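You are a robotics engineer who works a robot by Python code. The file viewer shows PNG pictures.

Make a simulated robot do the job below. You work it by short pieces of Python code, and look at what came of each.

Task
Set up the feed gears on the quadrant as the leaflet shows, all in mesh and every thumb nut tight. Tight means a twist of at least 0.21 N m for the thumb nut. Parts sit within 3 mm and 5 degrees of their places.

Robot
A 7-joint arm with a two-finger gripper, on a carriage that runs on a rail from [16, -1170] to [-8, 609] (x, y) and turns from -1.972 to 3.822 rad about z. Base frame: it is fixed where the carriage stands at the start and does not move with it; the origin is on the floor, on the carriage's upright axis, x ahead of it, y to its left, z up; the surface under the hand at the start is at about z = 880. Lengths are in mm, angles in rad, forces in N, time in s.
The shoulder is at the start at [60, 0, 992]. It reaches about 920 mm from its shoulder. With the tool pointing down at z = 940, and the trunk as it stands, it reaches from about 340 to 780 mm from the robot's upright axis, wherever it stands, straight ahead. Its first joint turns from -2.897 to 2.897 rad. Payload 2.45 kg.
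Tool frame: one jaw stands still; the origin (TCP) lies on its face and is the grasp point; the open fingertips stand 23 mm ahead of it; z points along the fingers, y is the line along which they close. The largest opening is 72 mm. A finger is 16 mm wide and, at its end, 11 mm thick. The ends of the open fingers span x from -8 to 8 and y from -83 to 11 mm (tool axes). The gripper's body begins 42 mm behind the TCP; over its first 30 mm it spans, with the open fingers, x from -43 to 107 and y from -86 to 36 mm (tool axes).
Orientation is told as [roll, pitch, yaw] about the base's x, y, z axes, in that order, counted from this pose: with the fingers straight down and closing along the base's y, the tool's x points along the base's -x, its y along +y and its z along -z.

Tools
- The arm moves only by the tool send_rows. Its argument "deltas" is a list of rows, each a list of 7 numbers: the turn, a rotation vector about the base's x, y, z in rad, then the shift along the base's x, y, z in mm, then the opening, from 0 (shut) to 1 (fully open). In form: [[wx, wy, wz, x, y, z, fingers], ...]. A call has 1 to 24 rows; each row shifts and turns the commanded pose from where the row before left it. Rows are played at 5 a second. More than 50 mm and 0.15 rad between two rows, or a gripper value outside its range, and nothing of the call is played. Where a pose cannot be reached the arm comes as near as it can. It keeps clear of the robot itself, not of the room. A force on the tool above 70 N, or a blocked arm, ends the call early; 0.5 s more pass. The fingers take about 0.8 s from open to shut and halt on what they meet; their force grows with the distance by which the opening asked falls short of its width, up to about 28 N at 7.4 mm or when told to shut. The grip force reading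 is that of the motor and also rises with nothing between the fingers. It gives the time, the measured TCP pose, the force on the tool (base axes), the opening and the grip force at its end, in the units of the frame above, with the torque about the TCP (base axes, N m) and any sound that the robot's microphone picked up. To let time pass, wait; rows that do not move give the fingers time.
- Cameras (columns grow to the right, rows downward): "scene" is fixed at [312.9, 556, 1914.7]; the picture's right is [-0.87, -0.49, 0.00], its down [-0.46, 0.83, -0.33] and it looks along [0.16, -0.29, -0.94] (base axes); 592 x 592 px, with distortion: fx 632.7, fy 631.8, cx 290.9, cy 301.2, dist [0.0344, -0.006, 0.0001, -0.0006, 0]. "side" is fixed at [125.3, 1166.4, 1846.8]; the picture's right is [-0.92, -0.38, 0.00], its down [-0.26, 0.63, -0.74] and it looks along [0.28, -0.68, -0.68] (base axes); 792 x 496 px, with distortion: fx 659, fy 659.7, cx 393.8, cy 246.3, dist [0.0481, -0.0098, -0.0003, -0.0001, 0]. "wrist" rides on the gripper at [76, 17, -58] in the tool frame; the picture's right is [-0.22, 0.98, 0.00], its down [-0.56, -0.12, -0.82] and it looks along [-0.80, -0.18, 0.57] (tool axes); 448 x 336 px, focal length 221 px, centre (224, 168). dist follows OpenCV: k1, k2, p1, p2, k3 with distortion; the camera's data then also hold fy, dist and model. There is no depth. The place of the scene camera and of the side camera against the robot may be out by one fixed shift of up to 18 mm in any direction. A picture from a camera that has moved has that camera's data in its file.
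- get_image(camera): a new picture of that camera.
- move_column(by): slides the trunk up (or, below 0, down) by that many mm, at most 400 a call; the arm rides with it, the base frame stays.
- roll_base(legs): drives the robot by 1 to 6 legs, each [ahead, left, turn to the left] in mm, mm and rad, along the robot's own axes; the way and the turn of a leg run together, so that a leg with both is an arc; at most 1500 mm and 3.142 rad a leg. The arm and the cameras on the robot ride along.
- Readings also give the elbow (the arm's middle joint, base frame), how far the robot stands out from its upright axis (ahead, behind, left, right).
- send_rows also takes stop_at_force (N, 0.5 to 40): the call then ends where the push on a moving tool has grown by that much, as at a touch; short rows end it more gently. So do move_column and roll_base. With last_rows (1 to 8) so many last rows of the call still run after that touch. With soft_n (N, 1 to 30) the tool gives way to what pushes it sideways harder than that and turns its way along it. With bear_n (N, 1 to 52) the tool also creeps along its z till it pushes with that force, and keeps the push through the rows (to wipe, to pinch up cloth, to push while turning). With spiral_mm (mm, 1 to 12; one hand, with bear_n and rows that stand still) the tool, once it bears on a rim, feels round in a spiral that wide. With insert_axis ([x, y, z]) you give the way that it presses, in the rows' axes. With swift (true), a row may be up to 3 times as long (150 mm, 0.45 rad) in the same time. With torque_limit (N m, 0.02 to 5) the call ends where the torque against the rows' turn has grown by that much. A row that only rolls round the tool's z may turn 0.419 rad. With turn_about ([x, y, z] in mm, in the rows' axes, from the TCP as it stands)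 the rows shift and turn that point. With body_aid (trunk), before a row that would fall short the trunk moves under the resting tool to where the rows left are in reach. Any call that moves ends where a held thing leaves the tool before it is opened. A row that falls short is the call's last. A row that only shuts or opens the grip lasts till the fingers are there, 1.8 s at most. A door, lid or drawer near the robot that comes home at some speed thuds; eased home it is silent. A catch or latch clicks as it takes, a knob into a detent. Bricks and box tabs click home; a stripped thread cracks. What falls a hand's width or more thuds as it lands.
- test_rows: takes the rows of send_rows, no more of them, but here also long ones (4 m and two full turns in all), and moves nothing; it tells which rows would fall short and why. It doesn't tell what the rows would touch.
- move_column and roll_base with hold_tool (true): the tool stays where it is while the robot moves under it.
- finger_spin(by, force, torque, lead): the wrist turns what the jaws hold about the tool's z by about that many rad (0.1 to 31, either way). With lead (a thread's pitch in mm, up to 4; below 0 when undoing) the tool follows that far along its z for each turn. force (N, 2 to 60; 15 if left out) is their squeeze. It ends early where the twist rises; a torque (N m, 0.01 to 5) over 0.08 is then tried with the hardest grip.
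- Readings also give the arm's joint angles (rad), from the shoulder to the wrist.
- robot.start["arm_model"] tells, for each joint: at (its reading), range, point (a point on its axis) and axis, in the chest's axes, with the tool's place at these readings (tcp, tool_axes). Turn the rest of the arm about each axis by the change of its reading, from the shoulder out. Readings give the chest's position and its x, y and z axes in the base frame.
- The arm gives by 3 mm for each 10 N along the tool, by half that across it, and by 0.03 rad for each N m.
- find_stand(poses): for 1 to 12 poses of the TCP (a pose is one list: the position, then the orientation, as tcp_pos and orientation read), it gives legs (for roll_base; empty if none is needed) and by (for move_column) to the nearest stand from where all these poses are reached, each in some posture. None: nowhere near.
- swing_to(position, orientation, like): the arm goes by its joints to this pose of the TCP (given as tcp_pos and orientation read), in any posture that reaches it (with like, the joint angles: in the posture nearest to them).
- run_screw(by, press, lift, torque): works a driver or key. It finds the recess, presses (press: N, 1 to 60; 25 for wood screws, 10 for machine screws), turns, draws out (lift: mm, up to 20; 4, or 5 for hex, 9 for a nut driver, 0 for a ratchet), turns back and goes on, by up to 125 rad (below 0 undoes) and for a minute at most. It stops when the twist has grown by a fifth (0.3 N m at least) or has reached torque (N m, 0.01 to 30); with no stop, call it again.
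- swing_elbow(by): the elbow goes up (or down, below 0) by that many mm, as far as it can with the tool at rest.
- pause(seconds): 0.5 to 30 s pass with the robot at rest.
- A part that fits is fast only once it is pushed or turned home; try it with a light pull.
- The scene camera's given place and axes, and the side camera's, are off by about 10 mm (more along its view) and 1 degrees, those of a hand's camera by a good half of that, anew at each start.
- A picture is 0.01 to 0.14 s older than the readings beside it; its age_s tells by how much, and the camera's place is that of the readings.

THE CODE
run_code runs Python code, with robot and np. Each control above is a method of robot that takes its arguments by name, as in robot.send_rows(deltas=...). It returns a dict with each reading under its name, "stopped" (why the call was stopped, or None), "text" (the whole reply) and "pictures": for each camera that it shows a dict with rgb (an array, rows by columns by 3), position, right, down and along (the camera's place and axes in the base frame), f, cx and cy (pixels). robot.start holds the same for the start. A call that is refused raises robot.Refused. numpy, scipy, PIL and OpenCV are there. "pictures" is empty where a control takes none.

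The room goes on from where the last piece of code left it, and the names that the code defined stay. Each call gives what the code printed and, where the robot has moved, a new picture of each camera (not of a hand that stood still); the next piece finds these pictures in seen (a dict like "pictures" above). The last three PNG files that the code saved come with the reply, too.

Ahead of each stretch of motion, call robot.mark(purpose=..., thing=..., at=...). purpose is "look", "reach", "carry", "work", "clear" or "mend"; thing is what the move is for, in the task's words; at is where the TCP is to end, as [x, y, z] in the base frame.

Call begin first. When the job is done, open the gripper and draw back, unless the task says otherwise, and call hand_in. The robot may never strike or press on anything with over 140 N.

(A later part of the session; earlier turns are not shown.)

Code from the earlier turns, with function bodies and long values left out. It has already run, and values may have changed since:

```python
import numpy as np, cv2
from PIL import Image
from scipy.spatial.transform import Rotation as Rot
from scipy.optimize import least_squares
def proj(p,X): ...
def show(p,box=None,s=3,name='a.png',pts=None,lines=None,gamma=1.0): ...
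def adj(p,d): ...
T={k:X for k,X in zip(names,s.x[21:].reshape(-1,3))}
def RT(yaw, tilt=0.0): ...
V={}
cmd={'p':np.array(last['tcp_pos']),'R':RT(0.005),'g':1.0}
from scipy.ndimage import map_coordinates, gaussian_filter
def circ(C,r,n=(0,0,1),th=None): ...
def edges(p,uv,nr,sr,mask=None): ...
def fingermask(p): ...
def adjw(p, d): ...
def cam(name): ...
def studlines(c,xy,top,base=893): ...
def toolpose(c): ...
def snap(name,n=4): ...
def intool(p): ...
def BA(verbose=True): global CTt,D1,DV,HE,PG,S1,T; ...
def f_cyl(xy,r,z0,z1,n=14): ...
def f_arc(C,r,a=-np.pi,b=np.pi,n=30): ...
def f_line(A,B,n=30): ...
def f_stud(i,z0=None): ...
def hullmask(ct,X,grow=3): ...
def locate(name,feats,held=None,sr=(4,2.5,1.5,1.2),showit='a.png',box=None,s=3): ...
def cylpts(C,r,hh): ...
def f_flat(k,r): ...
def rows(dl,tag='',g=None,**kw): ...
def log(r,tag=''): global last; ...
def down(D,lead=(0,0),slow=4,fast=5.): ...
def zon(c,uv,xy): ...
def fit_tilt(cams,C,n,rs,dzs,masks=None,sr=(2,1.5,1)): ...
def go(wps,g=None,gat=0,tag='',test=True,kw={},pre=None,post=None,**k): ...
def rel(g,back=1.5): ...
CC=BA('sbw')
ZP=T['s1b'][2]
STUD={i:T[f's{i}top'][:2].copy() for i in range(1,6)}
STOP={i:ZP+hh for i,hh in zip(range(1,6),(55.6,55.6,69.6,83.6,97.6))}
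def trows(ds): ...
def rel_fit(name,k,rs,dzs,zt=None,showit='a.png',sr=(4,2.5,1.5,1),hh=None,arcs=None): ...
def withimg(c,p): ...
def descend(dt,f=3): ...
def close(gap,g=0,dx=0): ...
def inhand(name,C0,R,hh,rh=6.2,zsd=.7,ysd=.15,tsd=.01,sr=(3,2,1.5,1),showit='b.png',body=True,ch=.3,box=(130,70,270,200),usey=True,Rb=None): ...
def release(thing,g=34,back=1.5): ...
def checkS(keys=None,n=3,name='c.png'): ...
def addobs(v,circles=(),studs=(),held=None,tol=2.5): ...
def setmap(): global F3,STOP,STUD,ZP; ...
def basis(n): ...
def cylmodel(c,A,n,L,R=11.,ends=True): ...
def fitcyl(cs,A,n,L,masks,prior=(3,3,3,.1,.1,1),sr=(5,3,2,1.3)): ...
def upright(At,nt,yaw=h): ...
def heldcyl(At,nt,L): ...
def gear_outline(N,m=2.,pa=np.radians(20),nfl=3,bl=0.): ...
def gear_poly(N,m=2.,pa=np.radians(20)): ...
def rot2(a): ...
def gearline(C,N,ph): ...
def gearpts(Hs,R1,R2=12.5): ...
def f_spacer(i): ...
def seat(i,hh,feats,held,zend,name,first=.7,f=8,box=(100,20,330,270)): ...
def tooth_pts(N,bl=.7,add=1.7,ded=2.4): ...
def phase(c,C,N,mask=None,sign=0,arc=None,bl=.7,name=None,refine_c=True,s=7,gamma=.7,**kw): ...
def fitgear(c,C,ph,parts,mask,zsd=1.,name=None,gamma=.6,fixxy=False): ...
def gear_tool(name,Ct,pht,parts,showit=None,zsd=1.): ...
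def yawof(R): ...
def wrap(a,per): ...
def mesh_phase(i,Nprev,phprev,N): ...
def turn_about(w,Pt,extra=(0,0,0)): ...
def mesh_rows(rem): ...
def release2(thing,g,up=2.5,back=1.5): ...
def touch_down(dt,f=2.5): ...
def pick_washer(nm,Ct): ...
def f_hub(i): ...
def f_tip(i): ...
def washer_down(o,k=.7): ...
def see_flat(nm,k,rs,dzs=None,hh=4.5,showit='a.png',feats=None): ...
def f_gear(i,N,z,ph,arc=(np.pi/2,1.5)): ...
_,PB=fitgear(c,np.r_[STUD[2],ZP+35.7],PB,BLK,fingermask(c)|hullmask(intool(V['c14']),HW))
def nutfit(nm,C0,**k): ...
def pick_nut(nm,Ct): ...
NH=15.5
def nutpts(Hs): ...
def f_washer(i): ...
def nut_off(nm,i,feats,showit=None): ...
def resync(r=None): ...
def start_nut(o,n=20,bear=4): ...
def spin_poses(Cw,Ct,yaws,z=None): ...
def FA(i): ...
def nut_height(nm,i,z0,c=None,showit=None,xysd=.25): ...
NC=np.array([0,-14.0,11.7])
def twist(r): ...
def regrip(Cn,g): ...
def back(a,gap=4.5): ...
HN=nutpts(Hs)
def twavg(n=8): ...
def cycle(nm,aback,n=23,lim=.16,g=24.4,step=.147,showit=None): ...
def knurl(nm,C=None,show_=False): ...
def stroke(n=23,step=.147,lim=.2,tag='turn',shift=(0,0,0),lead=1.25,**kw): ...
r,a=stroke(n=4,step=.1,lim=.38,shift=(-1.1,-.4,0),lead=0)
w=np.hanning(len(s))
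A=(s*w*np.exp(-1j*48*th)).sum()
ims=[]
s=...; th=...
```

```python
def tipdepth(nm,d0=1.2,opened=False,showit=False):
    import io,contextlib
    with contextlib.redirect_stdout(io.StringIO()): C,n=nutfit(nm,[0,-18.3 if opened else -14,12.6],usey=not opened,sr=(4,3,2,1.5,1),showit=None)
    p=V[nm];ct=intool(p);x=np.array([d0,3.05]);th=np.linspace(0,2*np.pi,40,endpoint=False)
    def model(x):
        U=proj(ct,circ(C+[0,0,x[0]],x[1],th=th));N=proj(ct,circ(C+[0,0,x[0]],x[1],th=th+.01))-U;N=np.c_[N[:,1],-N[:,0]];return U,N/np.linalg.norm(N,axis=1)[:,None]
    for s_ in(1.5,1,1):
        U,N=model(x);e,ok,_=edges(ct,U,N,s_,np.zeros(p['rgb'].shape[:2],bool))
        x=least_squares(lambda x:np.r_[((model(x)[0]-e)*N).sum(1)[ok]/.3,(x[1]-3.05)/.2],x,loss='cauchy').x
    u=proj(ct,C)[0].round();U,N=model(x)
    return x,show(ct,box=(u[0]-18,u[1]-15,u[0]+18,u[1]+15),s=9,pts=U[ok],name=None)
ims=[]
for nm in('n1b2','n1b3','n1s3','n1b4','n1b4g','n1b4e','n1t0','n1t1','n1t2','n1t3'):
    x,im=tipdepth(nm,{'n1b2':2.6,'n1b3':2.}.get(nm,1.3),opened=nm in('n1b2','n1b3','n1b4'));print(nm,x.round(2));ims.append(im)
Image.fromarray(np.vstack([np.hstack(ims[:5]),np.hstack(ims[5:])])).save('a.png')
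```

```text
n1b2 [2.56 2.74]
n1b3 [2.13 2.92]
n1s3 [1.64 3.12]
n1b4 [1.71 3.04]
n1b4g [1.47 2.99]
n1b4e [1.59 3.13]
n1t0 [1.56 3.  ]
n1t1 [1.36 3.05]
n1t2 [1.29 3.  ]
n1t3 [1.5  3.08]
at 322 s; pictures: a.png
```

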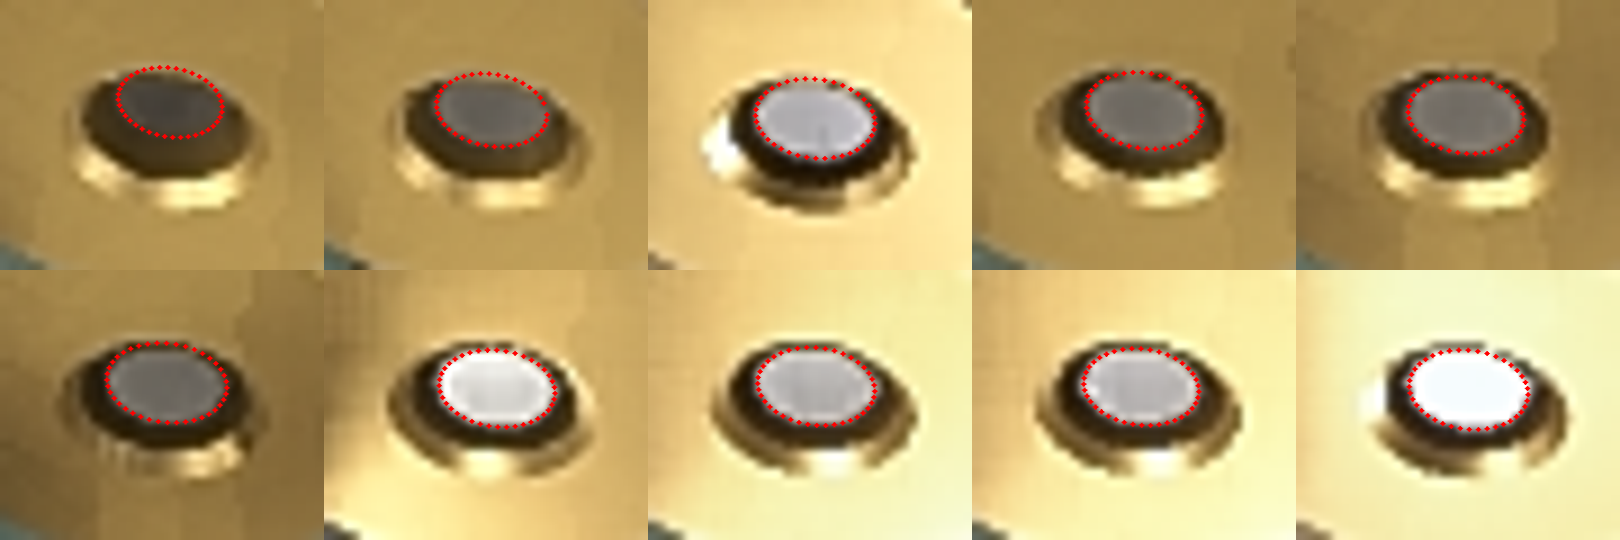

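```python
print({k:T[k].round(1) for k in('q1','q2','q3','q4','nutC','nutE','wA','wC','wD','nutA','nutB','b1','b2','b3','b4')})
Sn,Dn=checkS(['nutC','nutE','wA','wC','wD','nutA','nutB','gbrass','ggrey','gwhite'])
c,tp,tR=locate('n1t0',FA(1),held=nutpts(np.array([0,-13.7,12.6])),showit=None)
def footprint(C,yaw,gapf,opening,z):
    R=RT(yaw);p=np.r_[C[:2],z]+R[:,1]*gapf;out=[]
    for y0,y1 in((0,11),(-opening,-opening-11)): out.append(np.array([p+R@[x,y,0] for x,y in((-8,y0),(8,y0),(8,y1),(-8,y1),(-8,y0))]))
    return out
show(c,box=(280,10,448,170),s=6,gamma=.8,lines=[proj(c,L) for L in footprint(T['nutC'],-2.4,16.6,40,894)]+[proj(c,circ(T['nutC'],14.2))],name='a.png')
```

```text
{'q1': array([494.1, 403.3, 894.6]), 'q2': array([352.4, 401.2, 894.6]), 'q3': array([356.8,  89.7, 894.6]), 'q4': array([498.2,  91.4, 894.6]), 'nutC': array([520.7, 415.5, 895.9]), 'nutE': array([387.6, 537. , 902. ]), 'wA': array([548.7, 349.9, 884.9]), 'wC': array([454.6, 515.2, 891.9]), 'wD': array([569.2, 581.5, 890.9]), 'nutA': array([737.3, 491.6, 895.9]), 'nutB': array([734. , 547.5, 895.9]), 'b1': array([616. , 477.9, 886.6]), 'b2': array([338.7, 473.9, 886.6]), 'b3': array([336.5, 625.6, 886.6]), 'b4': array([613.8, 629.2, 886.6])}
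{'nutC': [0.8, 0.99], 'nutE': [1.0, 1.0], 'wA': [0.99, 0.99], 'wC': [0.99, 0.99], 'wD': [0.99, 1.0], 'nutA': [1.0, 1.0], 'nutB': [1.0, 1.0], 'gbrass': [1.0, 1.0], 'ggrey': [1.0, 1.0], 'gwhite': [0.99, 1.0]}
n1t0 tool [418.82 372.07 963.46] sd [0.13 0.16 0.18] vis-read [-0.98  1.77 -0.84] vis-cmd [-0.64 -0.64  2.36] rot [-0.0027 -0.0025  0.0112] n 214 med 0.23
at 322 s; pictures: a.png
```

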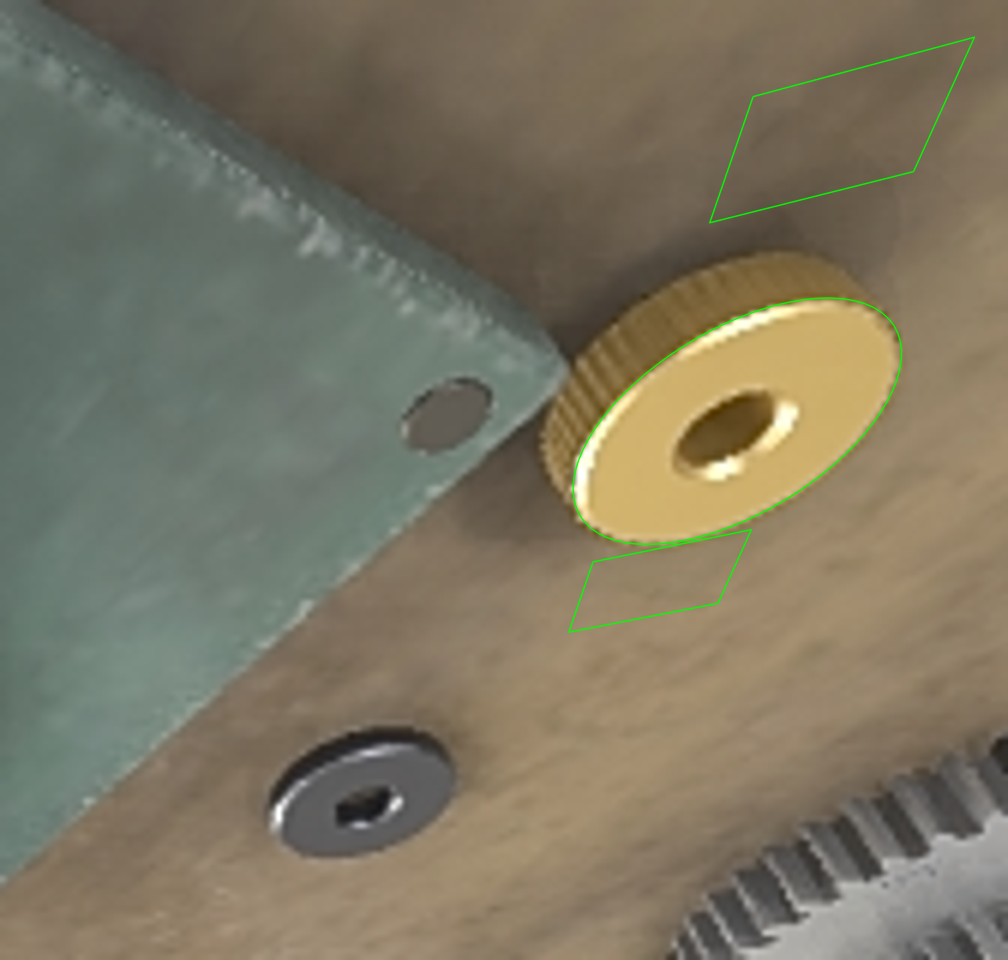

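```python
cmd['p']=cmd['p']+[1.3,-1.8,2.5]
def stroke(n=23,step=.147,lim=.2,tag='turn',shift=(0,0,0),lead=1.25,**kw):
    R_=[[0,0,-step,0,0,-lead*step/2/np.pi,float(cmd['g'])] for _ in range(n)]; b=cmd['R']@NC; ctr=cmd['p']+b+shift; y0=yawof(cmd['R'])
    for j in range(3): R_[0][3+j]+=float(shift[j])
    if lim: kw['torque_limit']=lim
    r=log(robot.send_rows(deltas=R_,turn_about=b.tolist(),**kw),tag)
    a=step*n
    if r['stopped']: a=(y0-r['orientation'][2]+.3)%(2*np.pi)-.3; resync()
    else: cmd['R']=Rot.from_rotvec([0,0,-a]).as_matrix()@cmd['R']; cmd['p']=ctr+[0,0,-lead*a/2/np.pi]-cmd['R']@NC
    print('    turned',round(a,2),'twist',round(twist(r),3),'q7',r['joint angles'][6],'elbow',r['elbow'],'meas-cmd',(np.array(r['tcp_pos'])-cmd['p']).round(1)); return r,a
def letgo(thing,g,up=18,back_=3):
    d=cmd['R'][:,1]*back_
    robot.mark(purpose='clear',thing=thing,at=(cmd['p']+d+[0,0,up]).round(1).tolist())
    return rows([[0,0,0,0,0,0,g/72],[0,0,0,d[0]*.5,d[1]*.5,0,g/72],[0,0,0,d[0]*.5,d[1]*.5,up*.3,g/72],[0,0,0,0,0,up*.7,g/72]])
r=letgo('thumb nut on stud 1',40)
R=RT(-2.4); P=T['nutC']+R[:,1]*16.6+[0,0,12+26]
robot.mark(purpose='reach',thing='thumb nut for stud 2',at=(P-[0,0,26]).round(1).tolist())
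p0=cmd['p'].copy()
r=go([(p0+[8,6,8],None),(np.r_[P[:2]+[-10,0],985],R),(np.r_[P[:2],960],R),(P,R)],blend=25)
Ct,e,n=see_flat('nC0','nutC',[13.8,4.3],hh=15)
```

```text
stop: None | tcp [422.4, 354.9, 980.6] ori [-0.001, -0.005, -1.941] F [-0.7, 0.0, -0.4] T [0.01, -0.02, -0.02] open 40.2 g 0.1 t 323.3
    cmd [424.4 355.6 981.5] meas-cmd [-2.  -0.7 -0.9]
 stop: None | tcp [530.9, 402.5, 935.0] ori [0.0, -0.001, -2.398] F [0.6, -0.1, 0.5] T [-0.01, 0.0, -0.01] open 40.2 g 0.0 t 325.4
    cmd [531.9 403.2 933.9] meas-cmd [-1.  -0.7  1.1]
    q [-1.178, 1.138, -1.461, 1.742, 0.648, 1.679, 1.391] trunk [-474.0, 116.0]
nutC [522.19 417.57 895.94] map [520.7 415.5 895.9] e 0.25 117 tool [  1.76 -14.3   37.97]
at 325 s; pictures: scene, wrist, side, a.png
```

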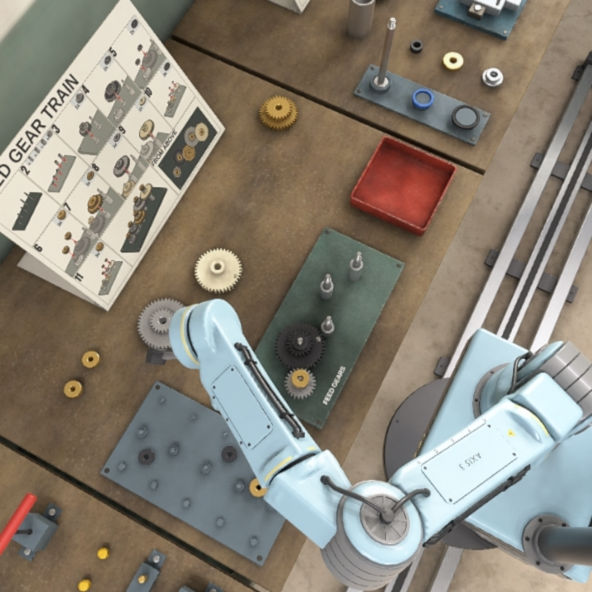

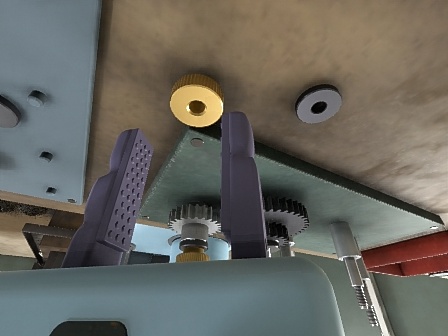

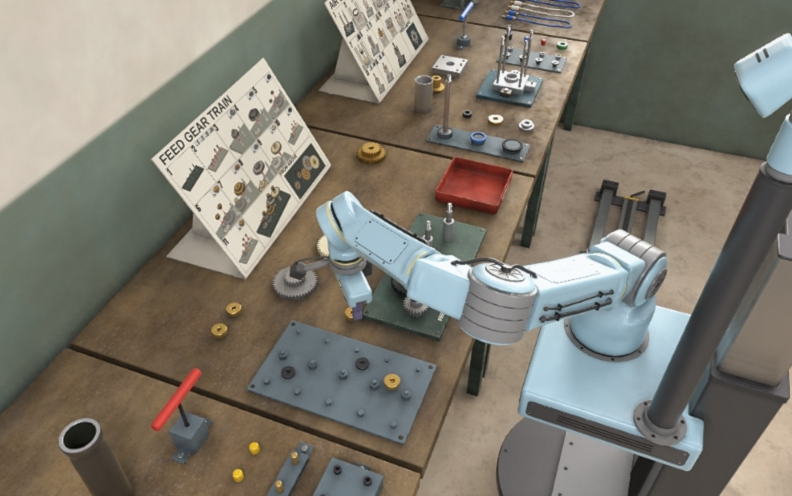

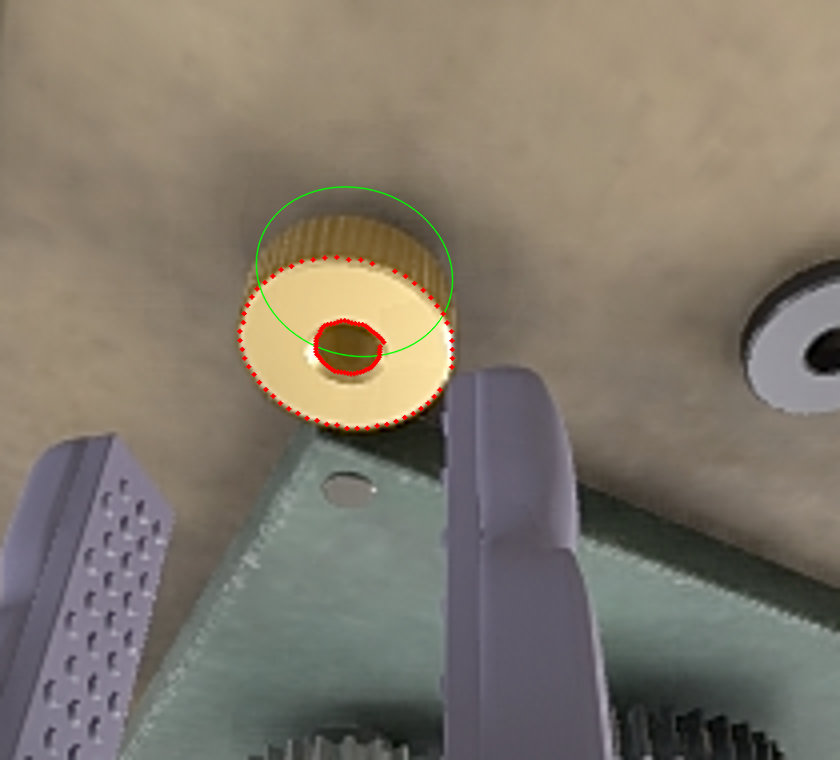

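```python
Hs,nh=pick_nut('nC',Ct)
```

```text
stop: None | tcp [534.3, 402.9, 908.6] ori [0.0, -0.001, -2.396] F [-0.4, -0.4, -0.9] T [0.03, 0.01, -0.03] open 40.2 g 0.0 t 327.1
    cmd [534.3 402.3 908. ] meas-cmd [0.  0.6 0.6]
in hand [ -1.31 -16.32  12.1 ] [-0.003 -0.     1.   ] dr [0.14 0.06] med 0.22 109
 stop: None | tcp [532.2, 402.9, 907.9] ori [0.0, -0.001, -2.396] F [-0.7, -0.3, -0.2] T [0.03, 0.0, 0.0] open 26.7 g 27.5 t 328.6
    ['mean force: [-0.34, 0.43, 0.26]']
    cmd [532. 403. 908.] meas-cmd [ 0.2 -0.1 -0.1]
in hand [  0.54 -13.58  11.94] [-0.002 -0.     1.   ] dr [0.11 0.08] med 0.27 98
at 329 s; pictures: scene, wrist, side, c.png, b.png
```

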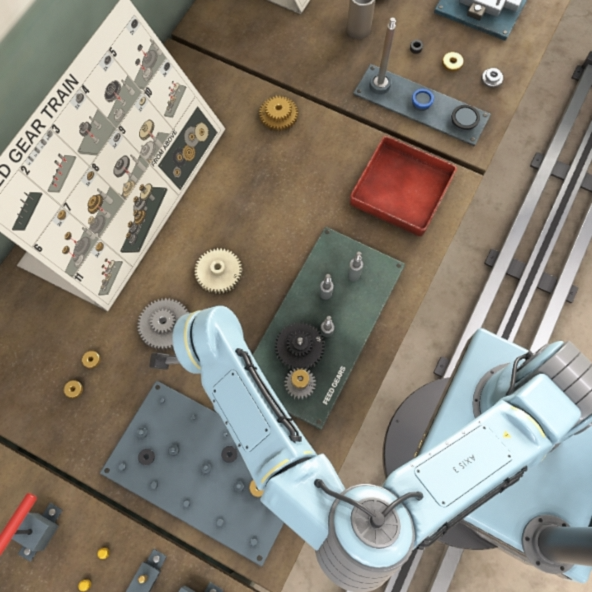

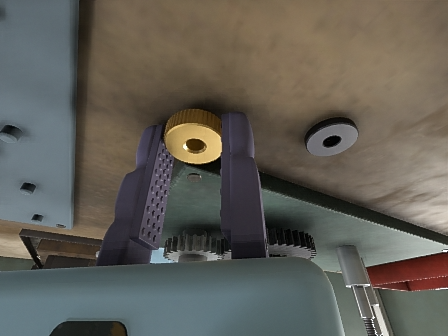

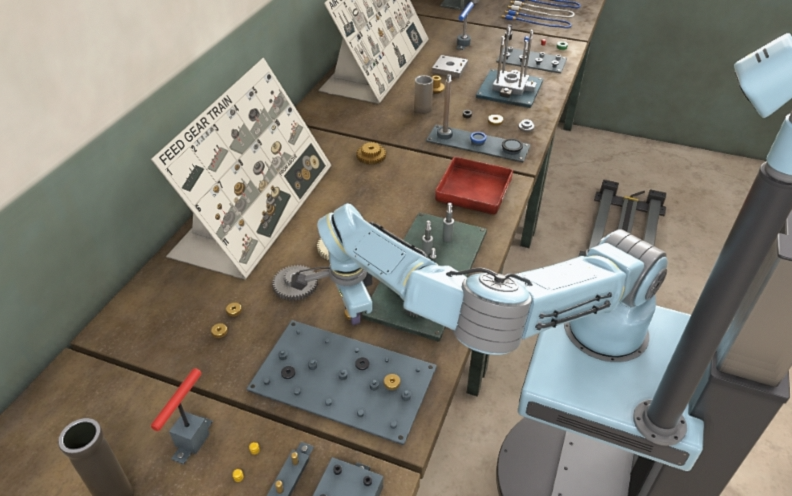

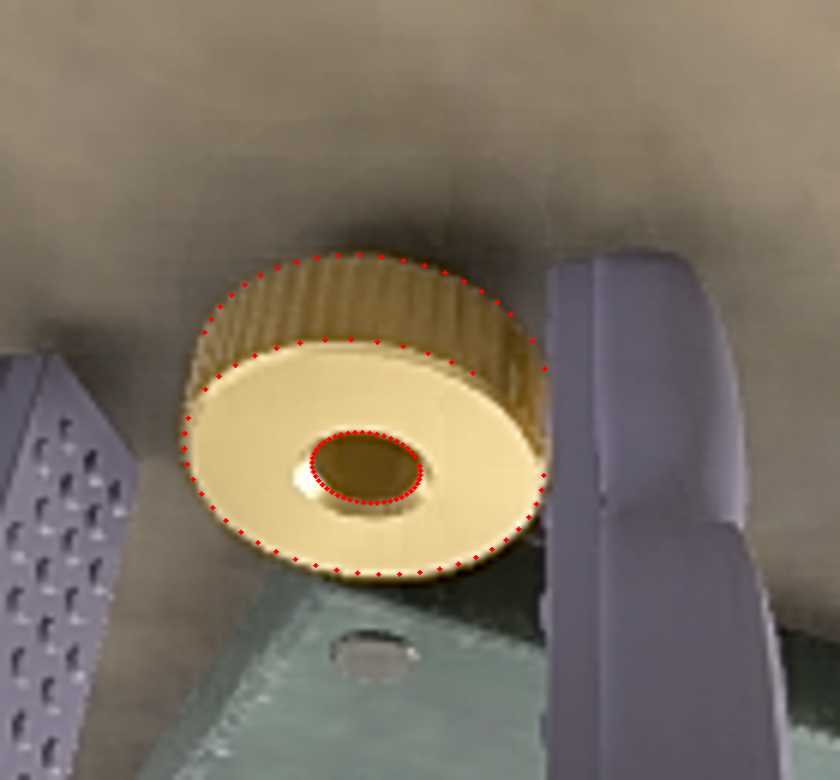

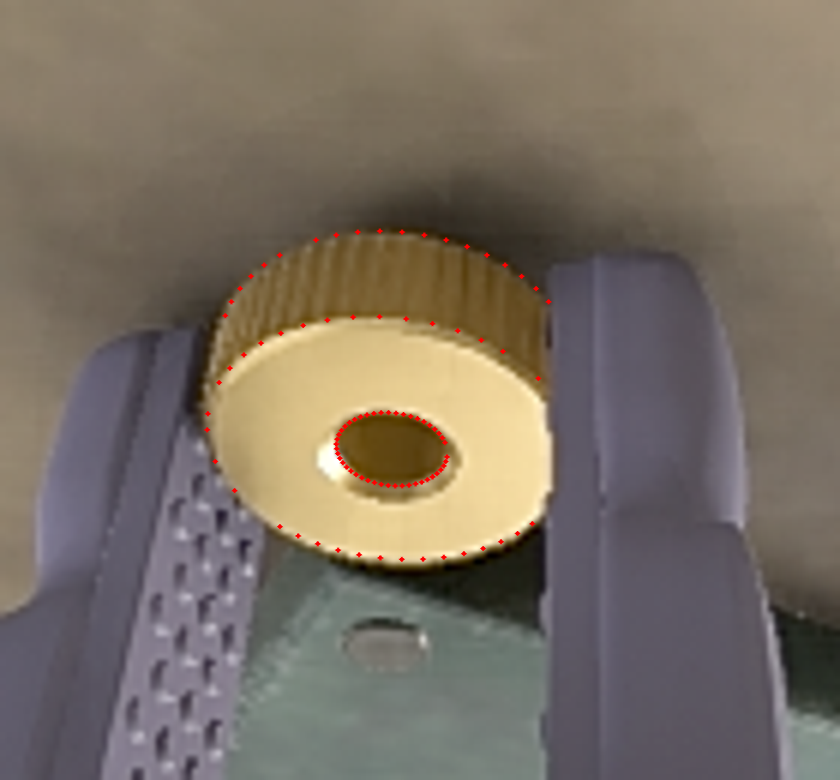

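```python
def carry_nut(i,yaw1,zc,lift=18,hov=6,w=.2,v=32,via=None):
    global HN
    HN=nutpts(Hs); R0_=cmd['R'];y0=yawof(R0_); c0=cmd['p']+R0_@Hs
    c1=np.r_[STUD[i]+[.3,-.4],STOP[i]+hov+NH]
    Pe=c1-RT(yaw1)@Hs; robot.mark(purpose='carry',thing=f'thumb nut for stud {i}',at=(Pe-[0,0,hov+10]).round(1).tolist())
    zt=zc+NH; pts=[c0+[0,0,lift],np.r_[c0[:2]*.85+c1[:2]*.15,zt]]+(via or [])+[np.r_[c1[:2],max(zt,c1[2]+20)],c1]
    L=np.cumsum([0]+[np.linalg.norm(b-a) for a,b in zip(pts[:-2],pts[1:-1])]);fr=np.r_[L/L[-1],1]
    wps=[(p-RT(y0+(yaw1-y0)*f)@Hs,RT(y0+(yaw1-y0)*f)) for p,f in zip(pts,fr)]
    return wps
wps=carry_nut(2,1.2,975)
for p,R in wps: print(p.round(1),round(yawof(R),2))
go(wps,w=.2,v=32,blend=22,test='only')
```

```text
[532. 403. 926.] -2.4
[ 521.8  405.2 1002.4] -0.93
[ 426.5  312.9 1003.1] 1.2
[426.5 312.9 983.1] 1.2
22 every row is in reach
at 329 s; pictures: scene, wrist, side
```

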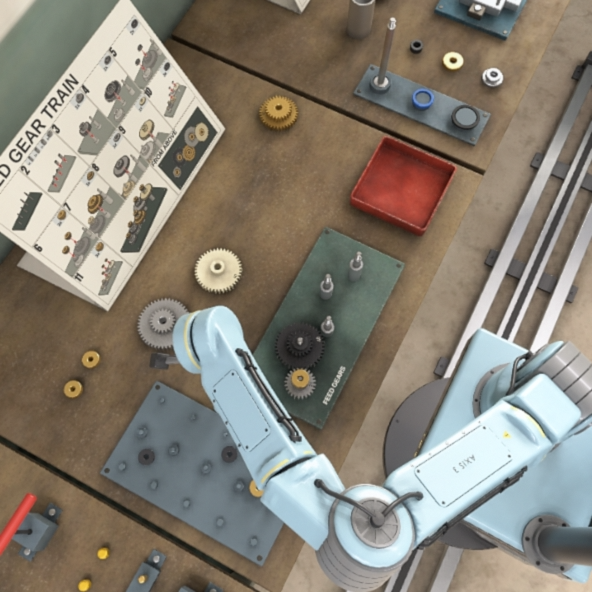

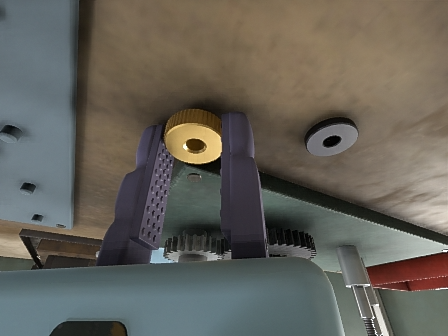

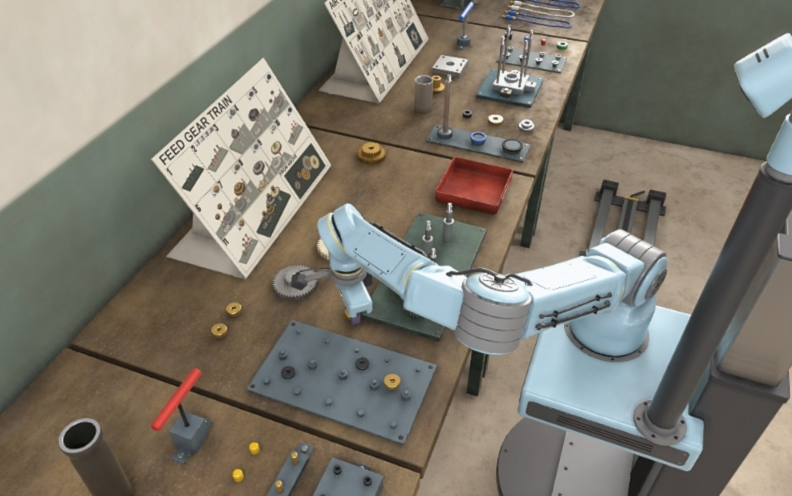

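```python
r=go(wps,w=.2,v=32,blend=22,kw=dict(swift=True))
print(r['elbow'])
snap('n2h'); Hs,nh=nutfit('n2h',Hs,zsd=.4,showit=None); HN=nutpts(Hs)
def f_nut(i): return [f_arc([*STUD[i],STOP[i]+1.2],13.9,n=36)]
def FB(i):
    a=yawof(cmd['R'])+np.pi
    return f_washer(2)+f_tip(2)+f_nut(1)+f_gear(2,20,ZP+35.5,PB,(a,1.5))+f_gear(2,40,ZP+21.5,PB,(a,1.4))+[f_flat('q1',4.1),f_flat('q2',4.1),f_flat('wA',13),f_flat('nutE',14),f_flat('wC',13)]
c,tp,tR=locate('n2h',FB(2),held=HN,showit='a.png')
o=(tp+tR@(Hs+NH*nh))-np.r_[STUD[2],STOP[2]];print(o.round(2))
```

```text
stop: None | tcp [425.3, 312.2, 984.9] ori [0.001, -0.002, 1.202] F [0.1, -0.4, 0.0] T [0.03, 0.05, -0.02] open 26.7 g 28.0 t 333.5
    cmd [426.5 312.9 983.1] meas-cmd [-1.2 -0.7  1.8]
    q [-0.841, 0.298, -0.654, 2.14, 0.023, 0.909, -1.414] trunk [-474.0, 116.0]
[169.6, 291.8, 1368.7]
in hand [  0.57 -13.55  11.92] [-0.002 -0.     1.   ] dr [0.08 0.1 ] med 0.22 95
n2h tool [424.61 312.74 983.89] sd [0.15 0.1  0.16] vis-read [-0.69  0.54 -1.01] vis-cmd [-1.84 -0.19  0.77] rot [ 0.0066  0.0016 -0.    ] n 350 med 0.22
[-1.61 -0.4   6.73]
at 333 s; pictures: scene, wrist, side, a.png
```

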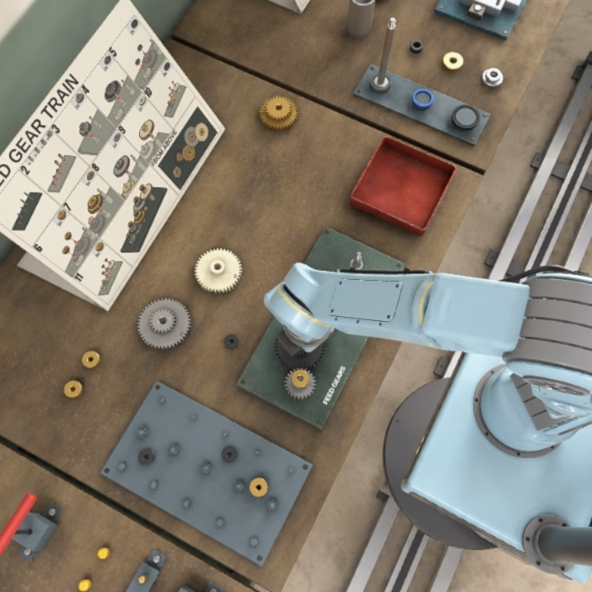

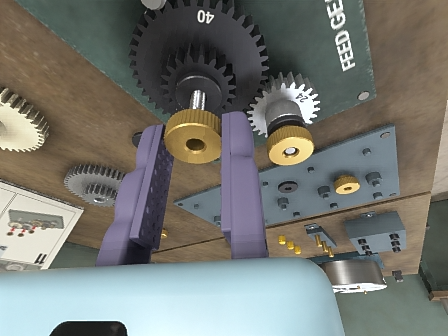

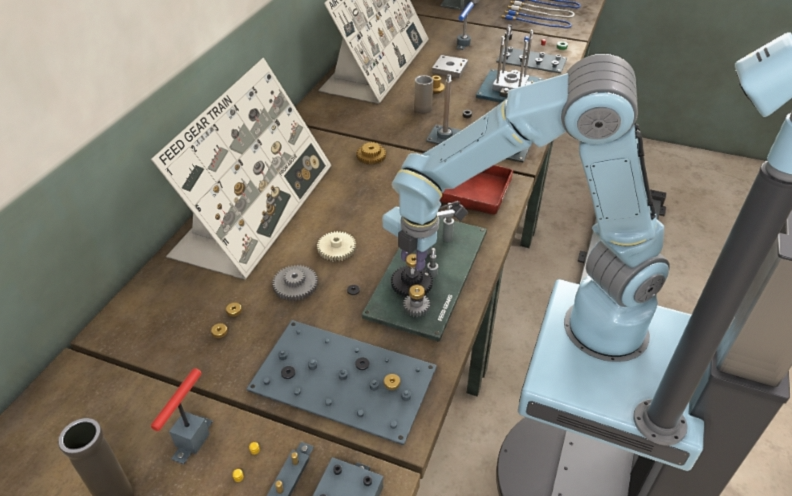

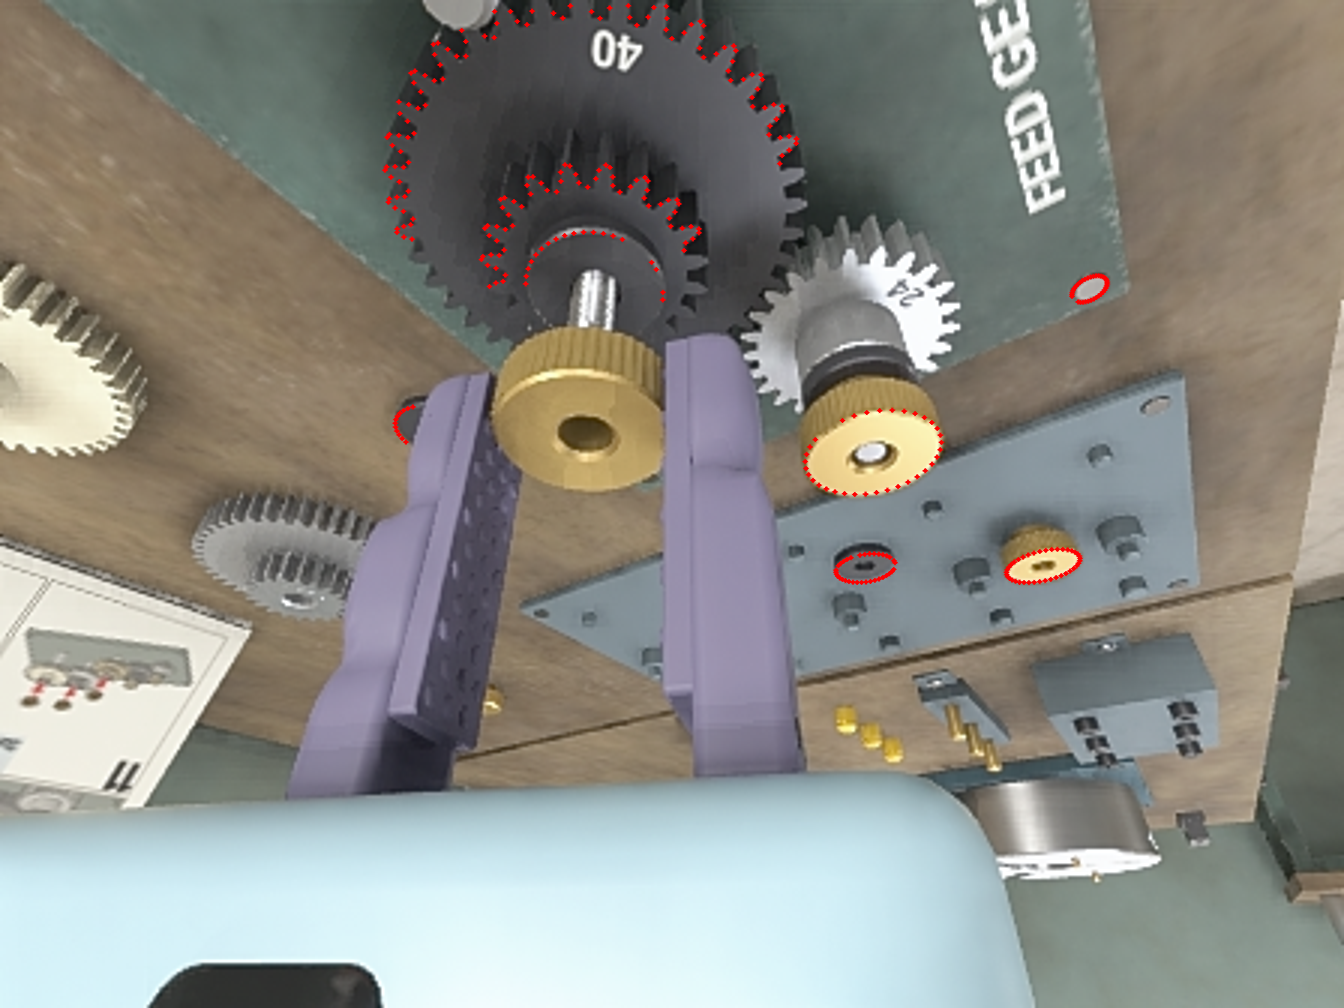

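```python
r=rows([(-o[0]*.75,-o[1]*.75,-2.5),(0,0,-(o[2]-2.5-.8))],stop_at_force=4)
o=nut_off('n2a',2,FB(2))
```

```text
stop: None | tcp [427.0, 313.2, 977.7] ori [0.003, -0.002, 1.2] F [-0.2, -1.0, 0.4] T [-0.02, 0.0, -0.01] open 26.7 g 27.3 t 334.2
    cmd [427.7 313.2 977.2] meas-cmd [-0.7 -0.   0.5]
n2a tool [426.15 313.66 977.12] sd [0.14 0.09 0.16] vis-read [-0.85  0.46 -0.58] vis-cmd [-1.5   0.42 -0.06] rot [ 0.0055  0.0029 -0.0006] n 361 med 0.22
nut off [-0.1   0.48 -0.04]
at 334 s; pictures: scene, wrist, side
```

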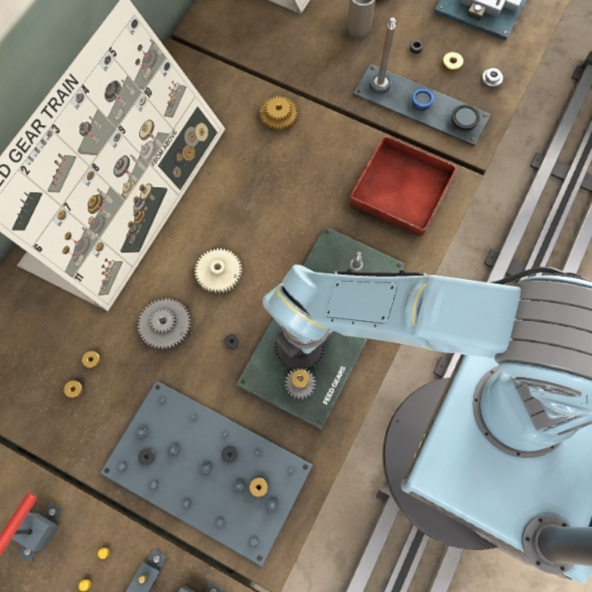

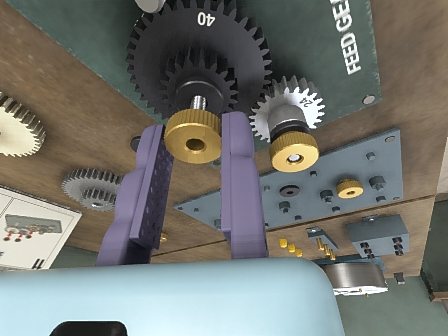

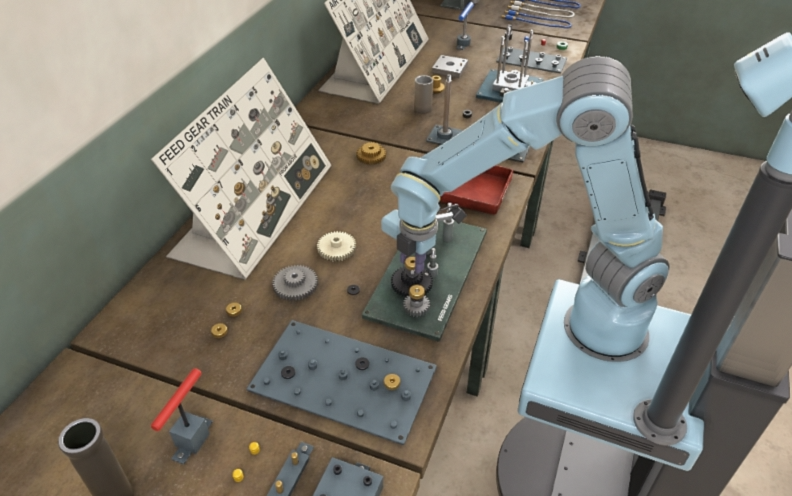

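```python
r=rows([(-o[0]*.7,-o[1]*.8,-1)]+[(0,0,-1.5)]*7,stop_at_force=3)
o=nut_off('n2b',2,FB(2))
```

```text
stop: stopped in row 5: the force on the tool changed by as much as was asked; the commanded pose now lies on the ro | tcp [428.1, 312.3, 974.2] ori [0.001, -0.002, 1.2] F [-0.9, -0.8, 0.0] T [-0.04, 0.0, 0.01] open 26.7 g 27.6 t 335.6
    cmd [427.7 312.9 974.2] meas-cmd [ 0.4 -0.6  0. ]
n2b tool [428.24 311.93 975.35] sd [0.18 0.13 0.23] vis-read [ 0.14 -0.37  1.15] vis-cmd [ 0.51 -0.92  1.15] rot [0.0026 0.0005 0.0023] n 231 med 0.49
nut off [ 2.06 -1.29 -1.77]
at 336 s; pictures: scene, wrist, side
```

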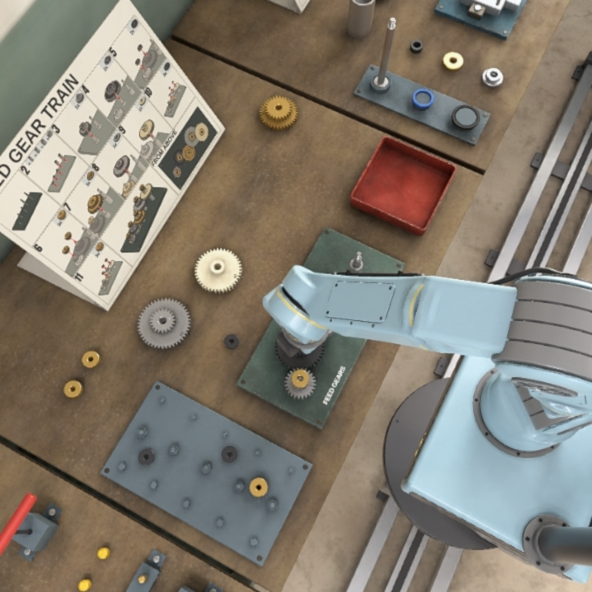

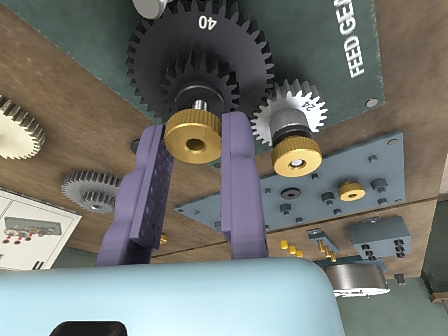

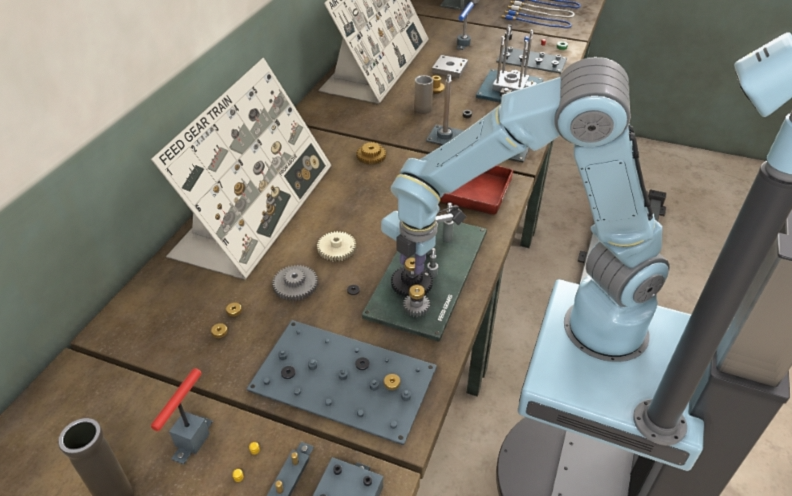

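```python
def locate(name,feats,held=None,sr=(4,2.5,1.5,1.2),showit='a.png',box=None,s=3,multi=True):
    p=V[name];c0=adjw(p,HE);m=fingermask(p)
    if held is not None: m=m|hullmask(intool(p),held)
    tp,tR=toolpose(c0); x0=np.r_[(p['tcp']-tp)*.5,0,0,0]
    XT=[f(c0) for f in feats];X=np.concatenate([a for a,b in XT]);Tg=np.concatenate([b for a,b in XT])
    front=(X-c0['position'])@c0['along']>15;X=X[front];Tg=Tg[front];best=None
    for st in ([[0,0,0],[1.3,0,0],[-1.3,0,0],[0,1.3,0],[0,-1.3,0],[0,0,-1.5],[0,0,1.5]] if multi else [[0,0,0]]):
        x=x0+np.r_[st,0,0,0]
        for s_ in (sr if not any(st) else sr[1:]):
            c=adj(c0,x);U=proj(c,X);N=proj(c,X+.1*Tg)-U;N=np.c_[N[:,1],-N[:,0]];N/=np.linalg.norm(N,axis=1)[:,None]
            e,ok,_=edges(c,U,N,s_,m)
            def f(x):
                r=((proj(adj(c0,x),X[ok])-e[ok])*N[ok]).sum(1)/.35
                return np.r_[np.sign(r)*np.sqrt(np.log1p(r*r))*.5,(x-x0)/[.8,.8,.8,.0012,.0012,.0012]]
            so=least_squares(f,x,x_scale=[1,1,1,.001,.001,.001]);x=so.x
        c=adj(c0,x);r=((proj(c,X[ok])-e[ok])*N[ok]).sum(1);sc=np.exp(-(r/.4)**2).sum()
        if best is None or sc>best[0]: best=(sc,x,c,r,ok,so)
    sc,x,c,r,ok,so=best;tp,tR=toolpose(c)
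    sd=np.sqrt(np.diag(np.linalg.inv(so.jac.T@so.jac)))
    print(name,'tool',tp.round(2),'sd',sd[:3].round(2),'vis-read',(tp-p['tcp']).round(2),'vis-cmd',(tp-p['cp']).round(2),'rot',Rot.from_matrix(tR@p['cR'].T).as_rotvec().round(4),'n',ok.sum(),'med',np.median(np.abs(r)).round(2))
    if showit: show(c,pts=proj(c,X[ok]),name=showit,box=box,s=s,gamma=.8)
    CC[name]=c
    return c,tp,tR
Hs,nh=nutfit('n2b',Hs,zsd=.4,showit=None)
c,tp,tR=locate('n2b',FB(2),held=HN,showit='a.png')
o=(tp+tR@(Hs+NH*nh))-np.r_[STUD[2],STOP[2]];print(o.round(2))
```

```text
in hand [  0.58 -13.56  11.9 ] [-0.003 -0.     1.   ] dr [0.05 0.09] med 0.23 96
n2b tool [426.63 313.15 973.51] sd [0.14 0.09 0.16] vis-read [-1.47  0.85 -0.69] vis-cmd [-1.1   0.3  -0.69] rot [ 0.0058  0.0005 -0.0013] n 356 med 0.24
[ 0.44 -0.04 -3.61]
at 336 s; pictures: a.png
```

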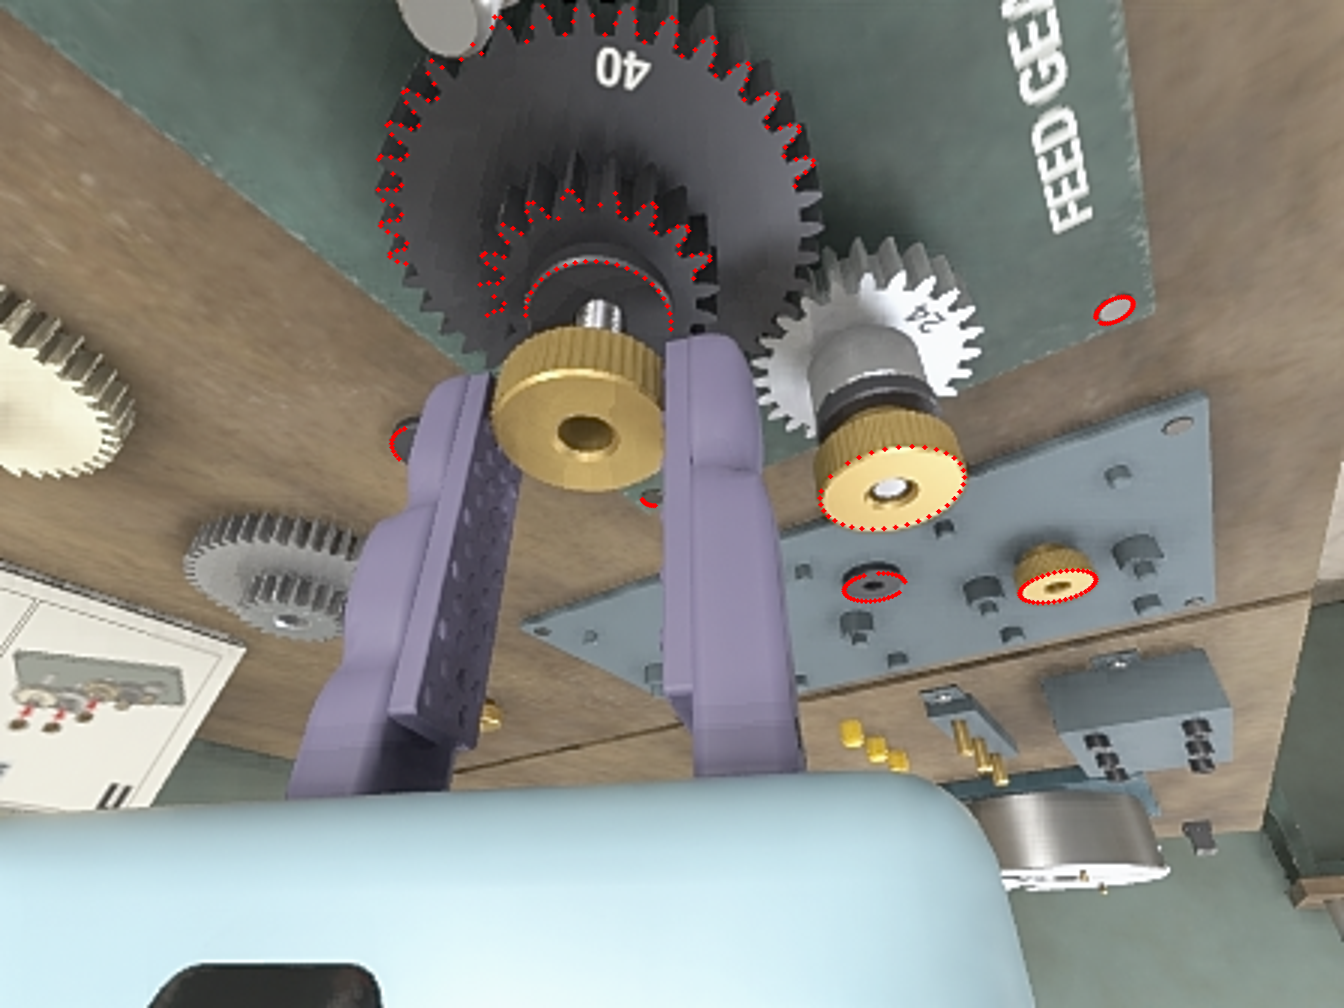

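```python
robot.mark(purpose='work',thing='thumb nut on stud 2',at=(np.r_[STUD[2],STOP[2]-10+NH]-RT(-1.76)@Hs).round(1).tolist())
r=start_nut(o)
snap('n2c'); Hs,nh=nutfit('n2c',Hs,zsd=.6,showit=None); HN=nutpts(Hs)
c,tp,tR=locate('n2c',FB(2),held=HN,showit='a.png')
o=(tp+tR@(Hs+NH*nh))-np.r_[STUD[2],STOP[2]];print(o.round(2),twist(r))
```

```text
stop: None | tcp [453.0, 304.4, 969.4] ori [0.002, -0.005, -1.758] F [-3.3, -4.3, 3.9] T [0.0, 0.02, 0.08] open 26.7 g 28.6 t 340.6
['joint angles: [-1.196, 0.735, -1.351, 2.084, 0.503, 1.237, 0.829]', "joints allow a turn about the tool's z of: [3.491, -5.585]"]
in hand [  0.7  -13.58  11.98] [-0.001 -0.     1.   ] dr [0.12 0.05] med 0.22 103
n2c tool [451.82 304.79 967.56] sd [0.14 0.15 0.16] vis-read [-1.18  0.39 -1.84] vis-cmd [-1.18  0.39 -1.84] rot [-0.0017  0.0006  0.0015] n 216 med 0.19
[-0.   -0.14 -9.63] 0.01250997298126337
at 341 s; pictures: scene, wrist, side, a.png
```

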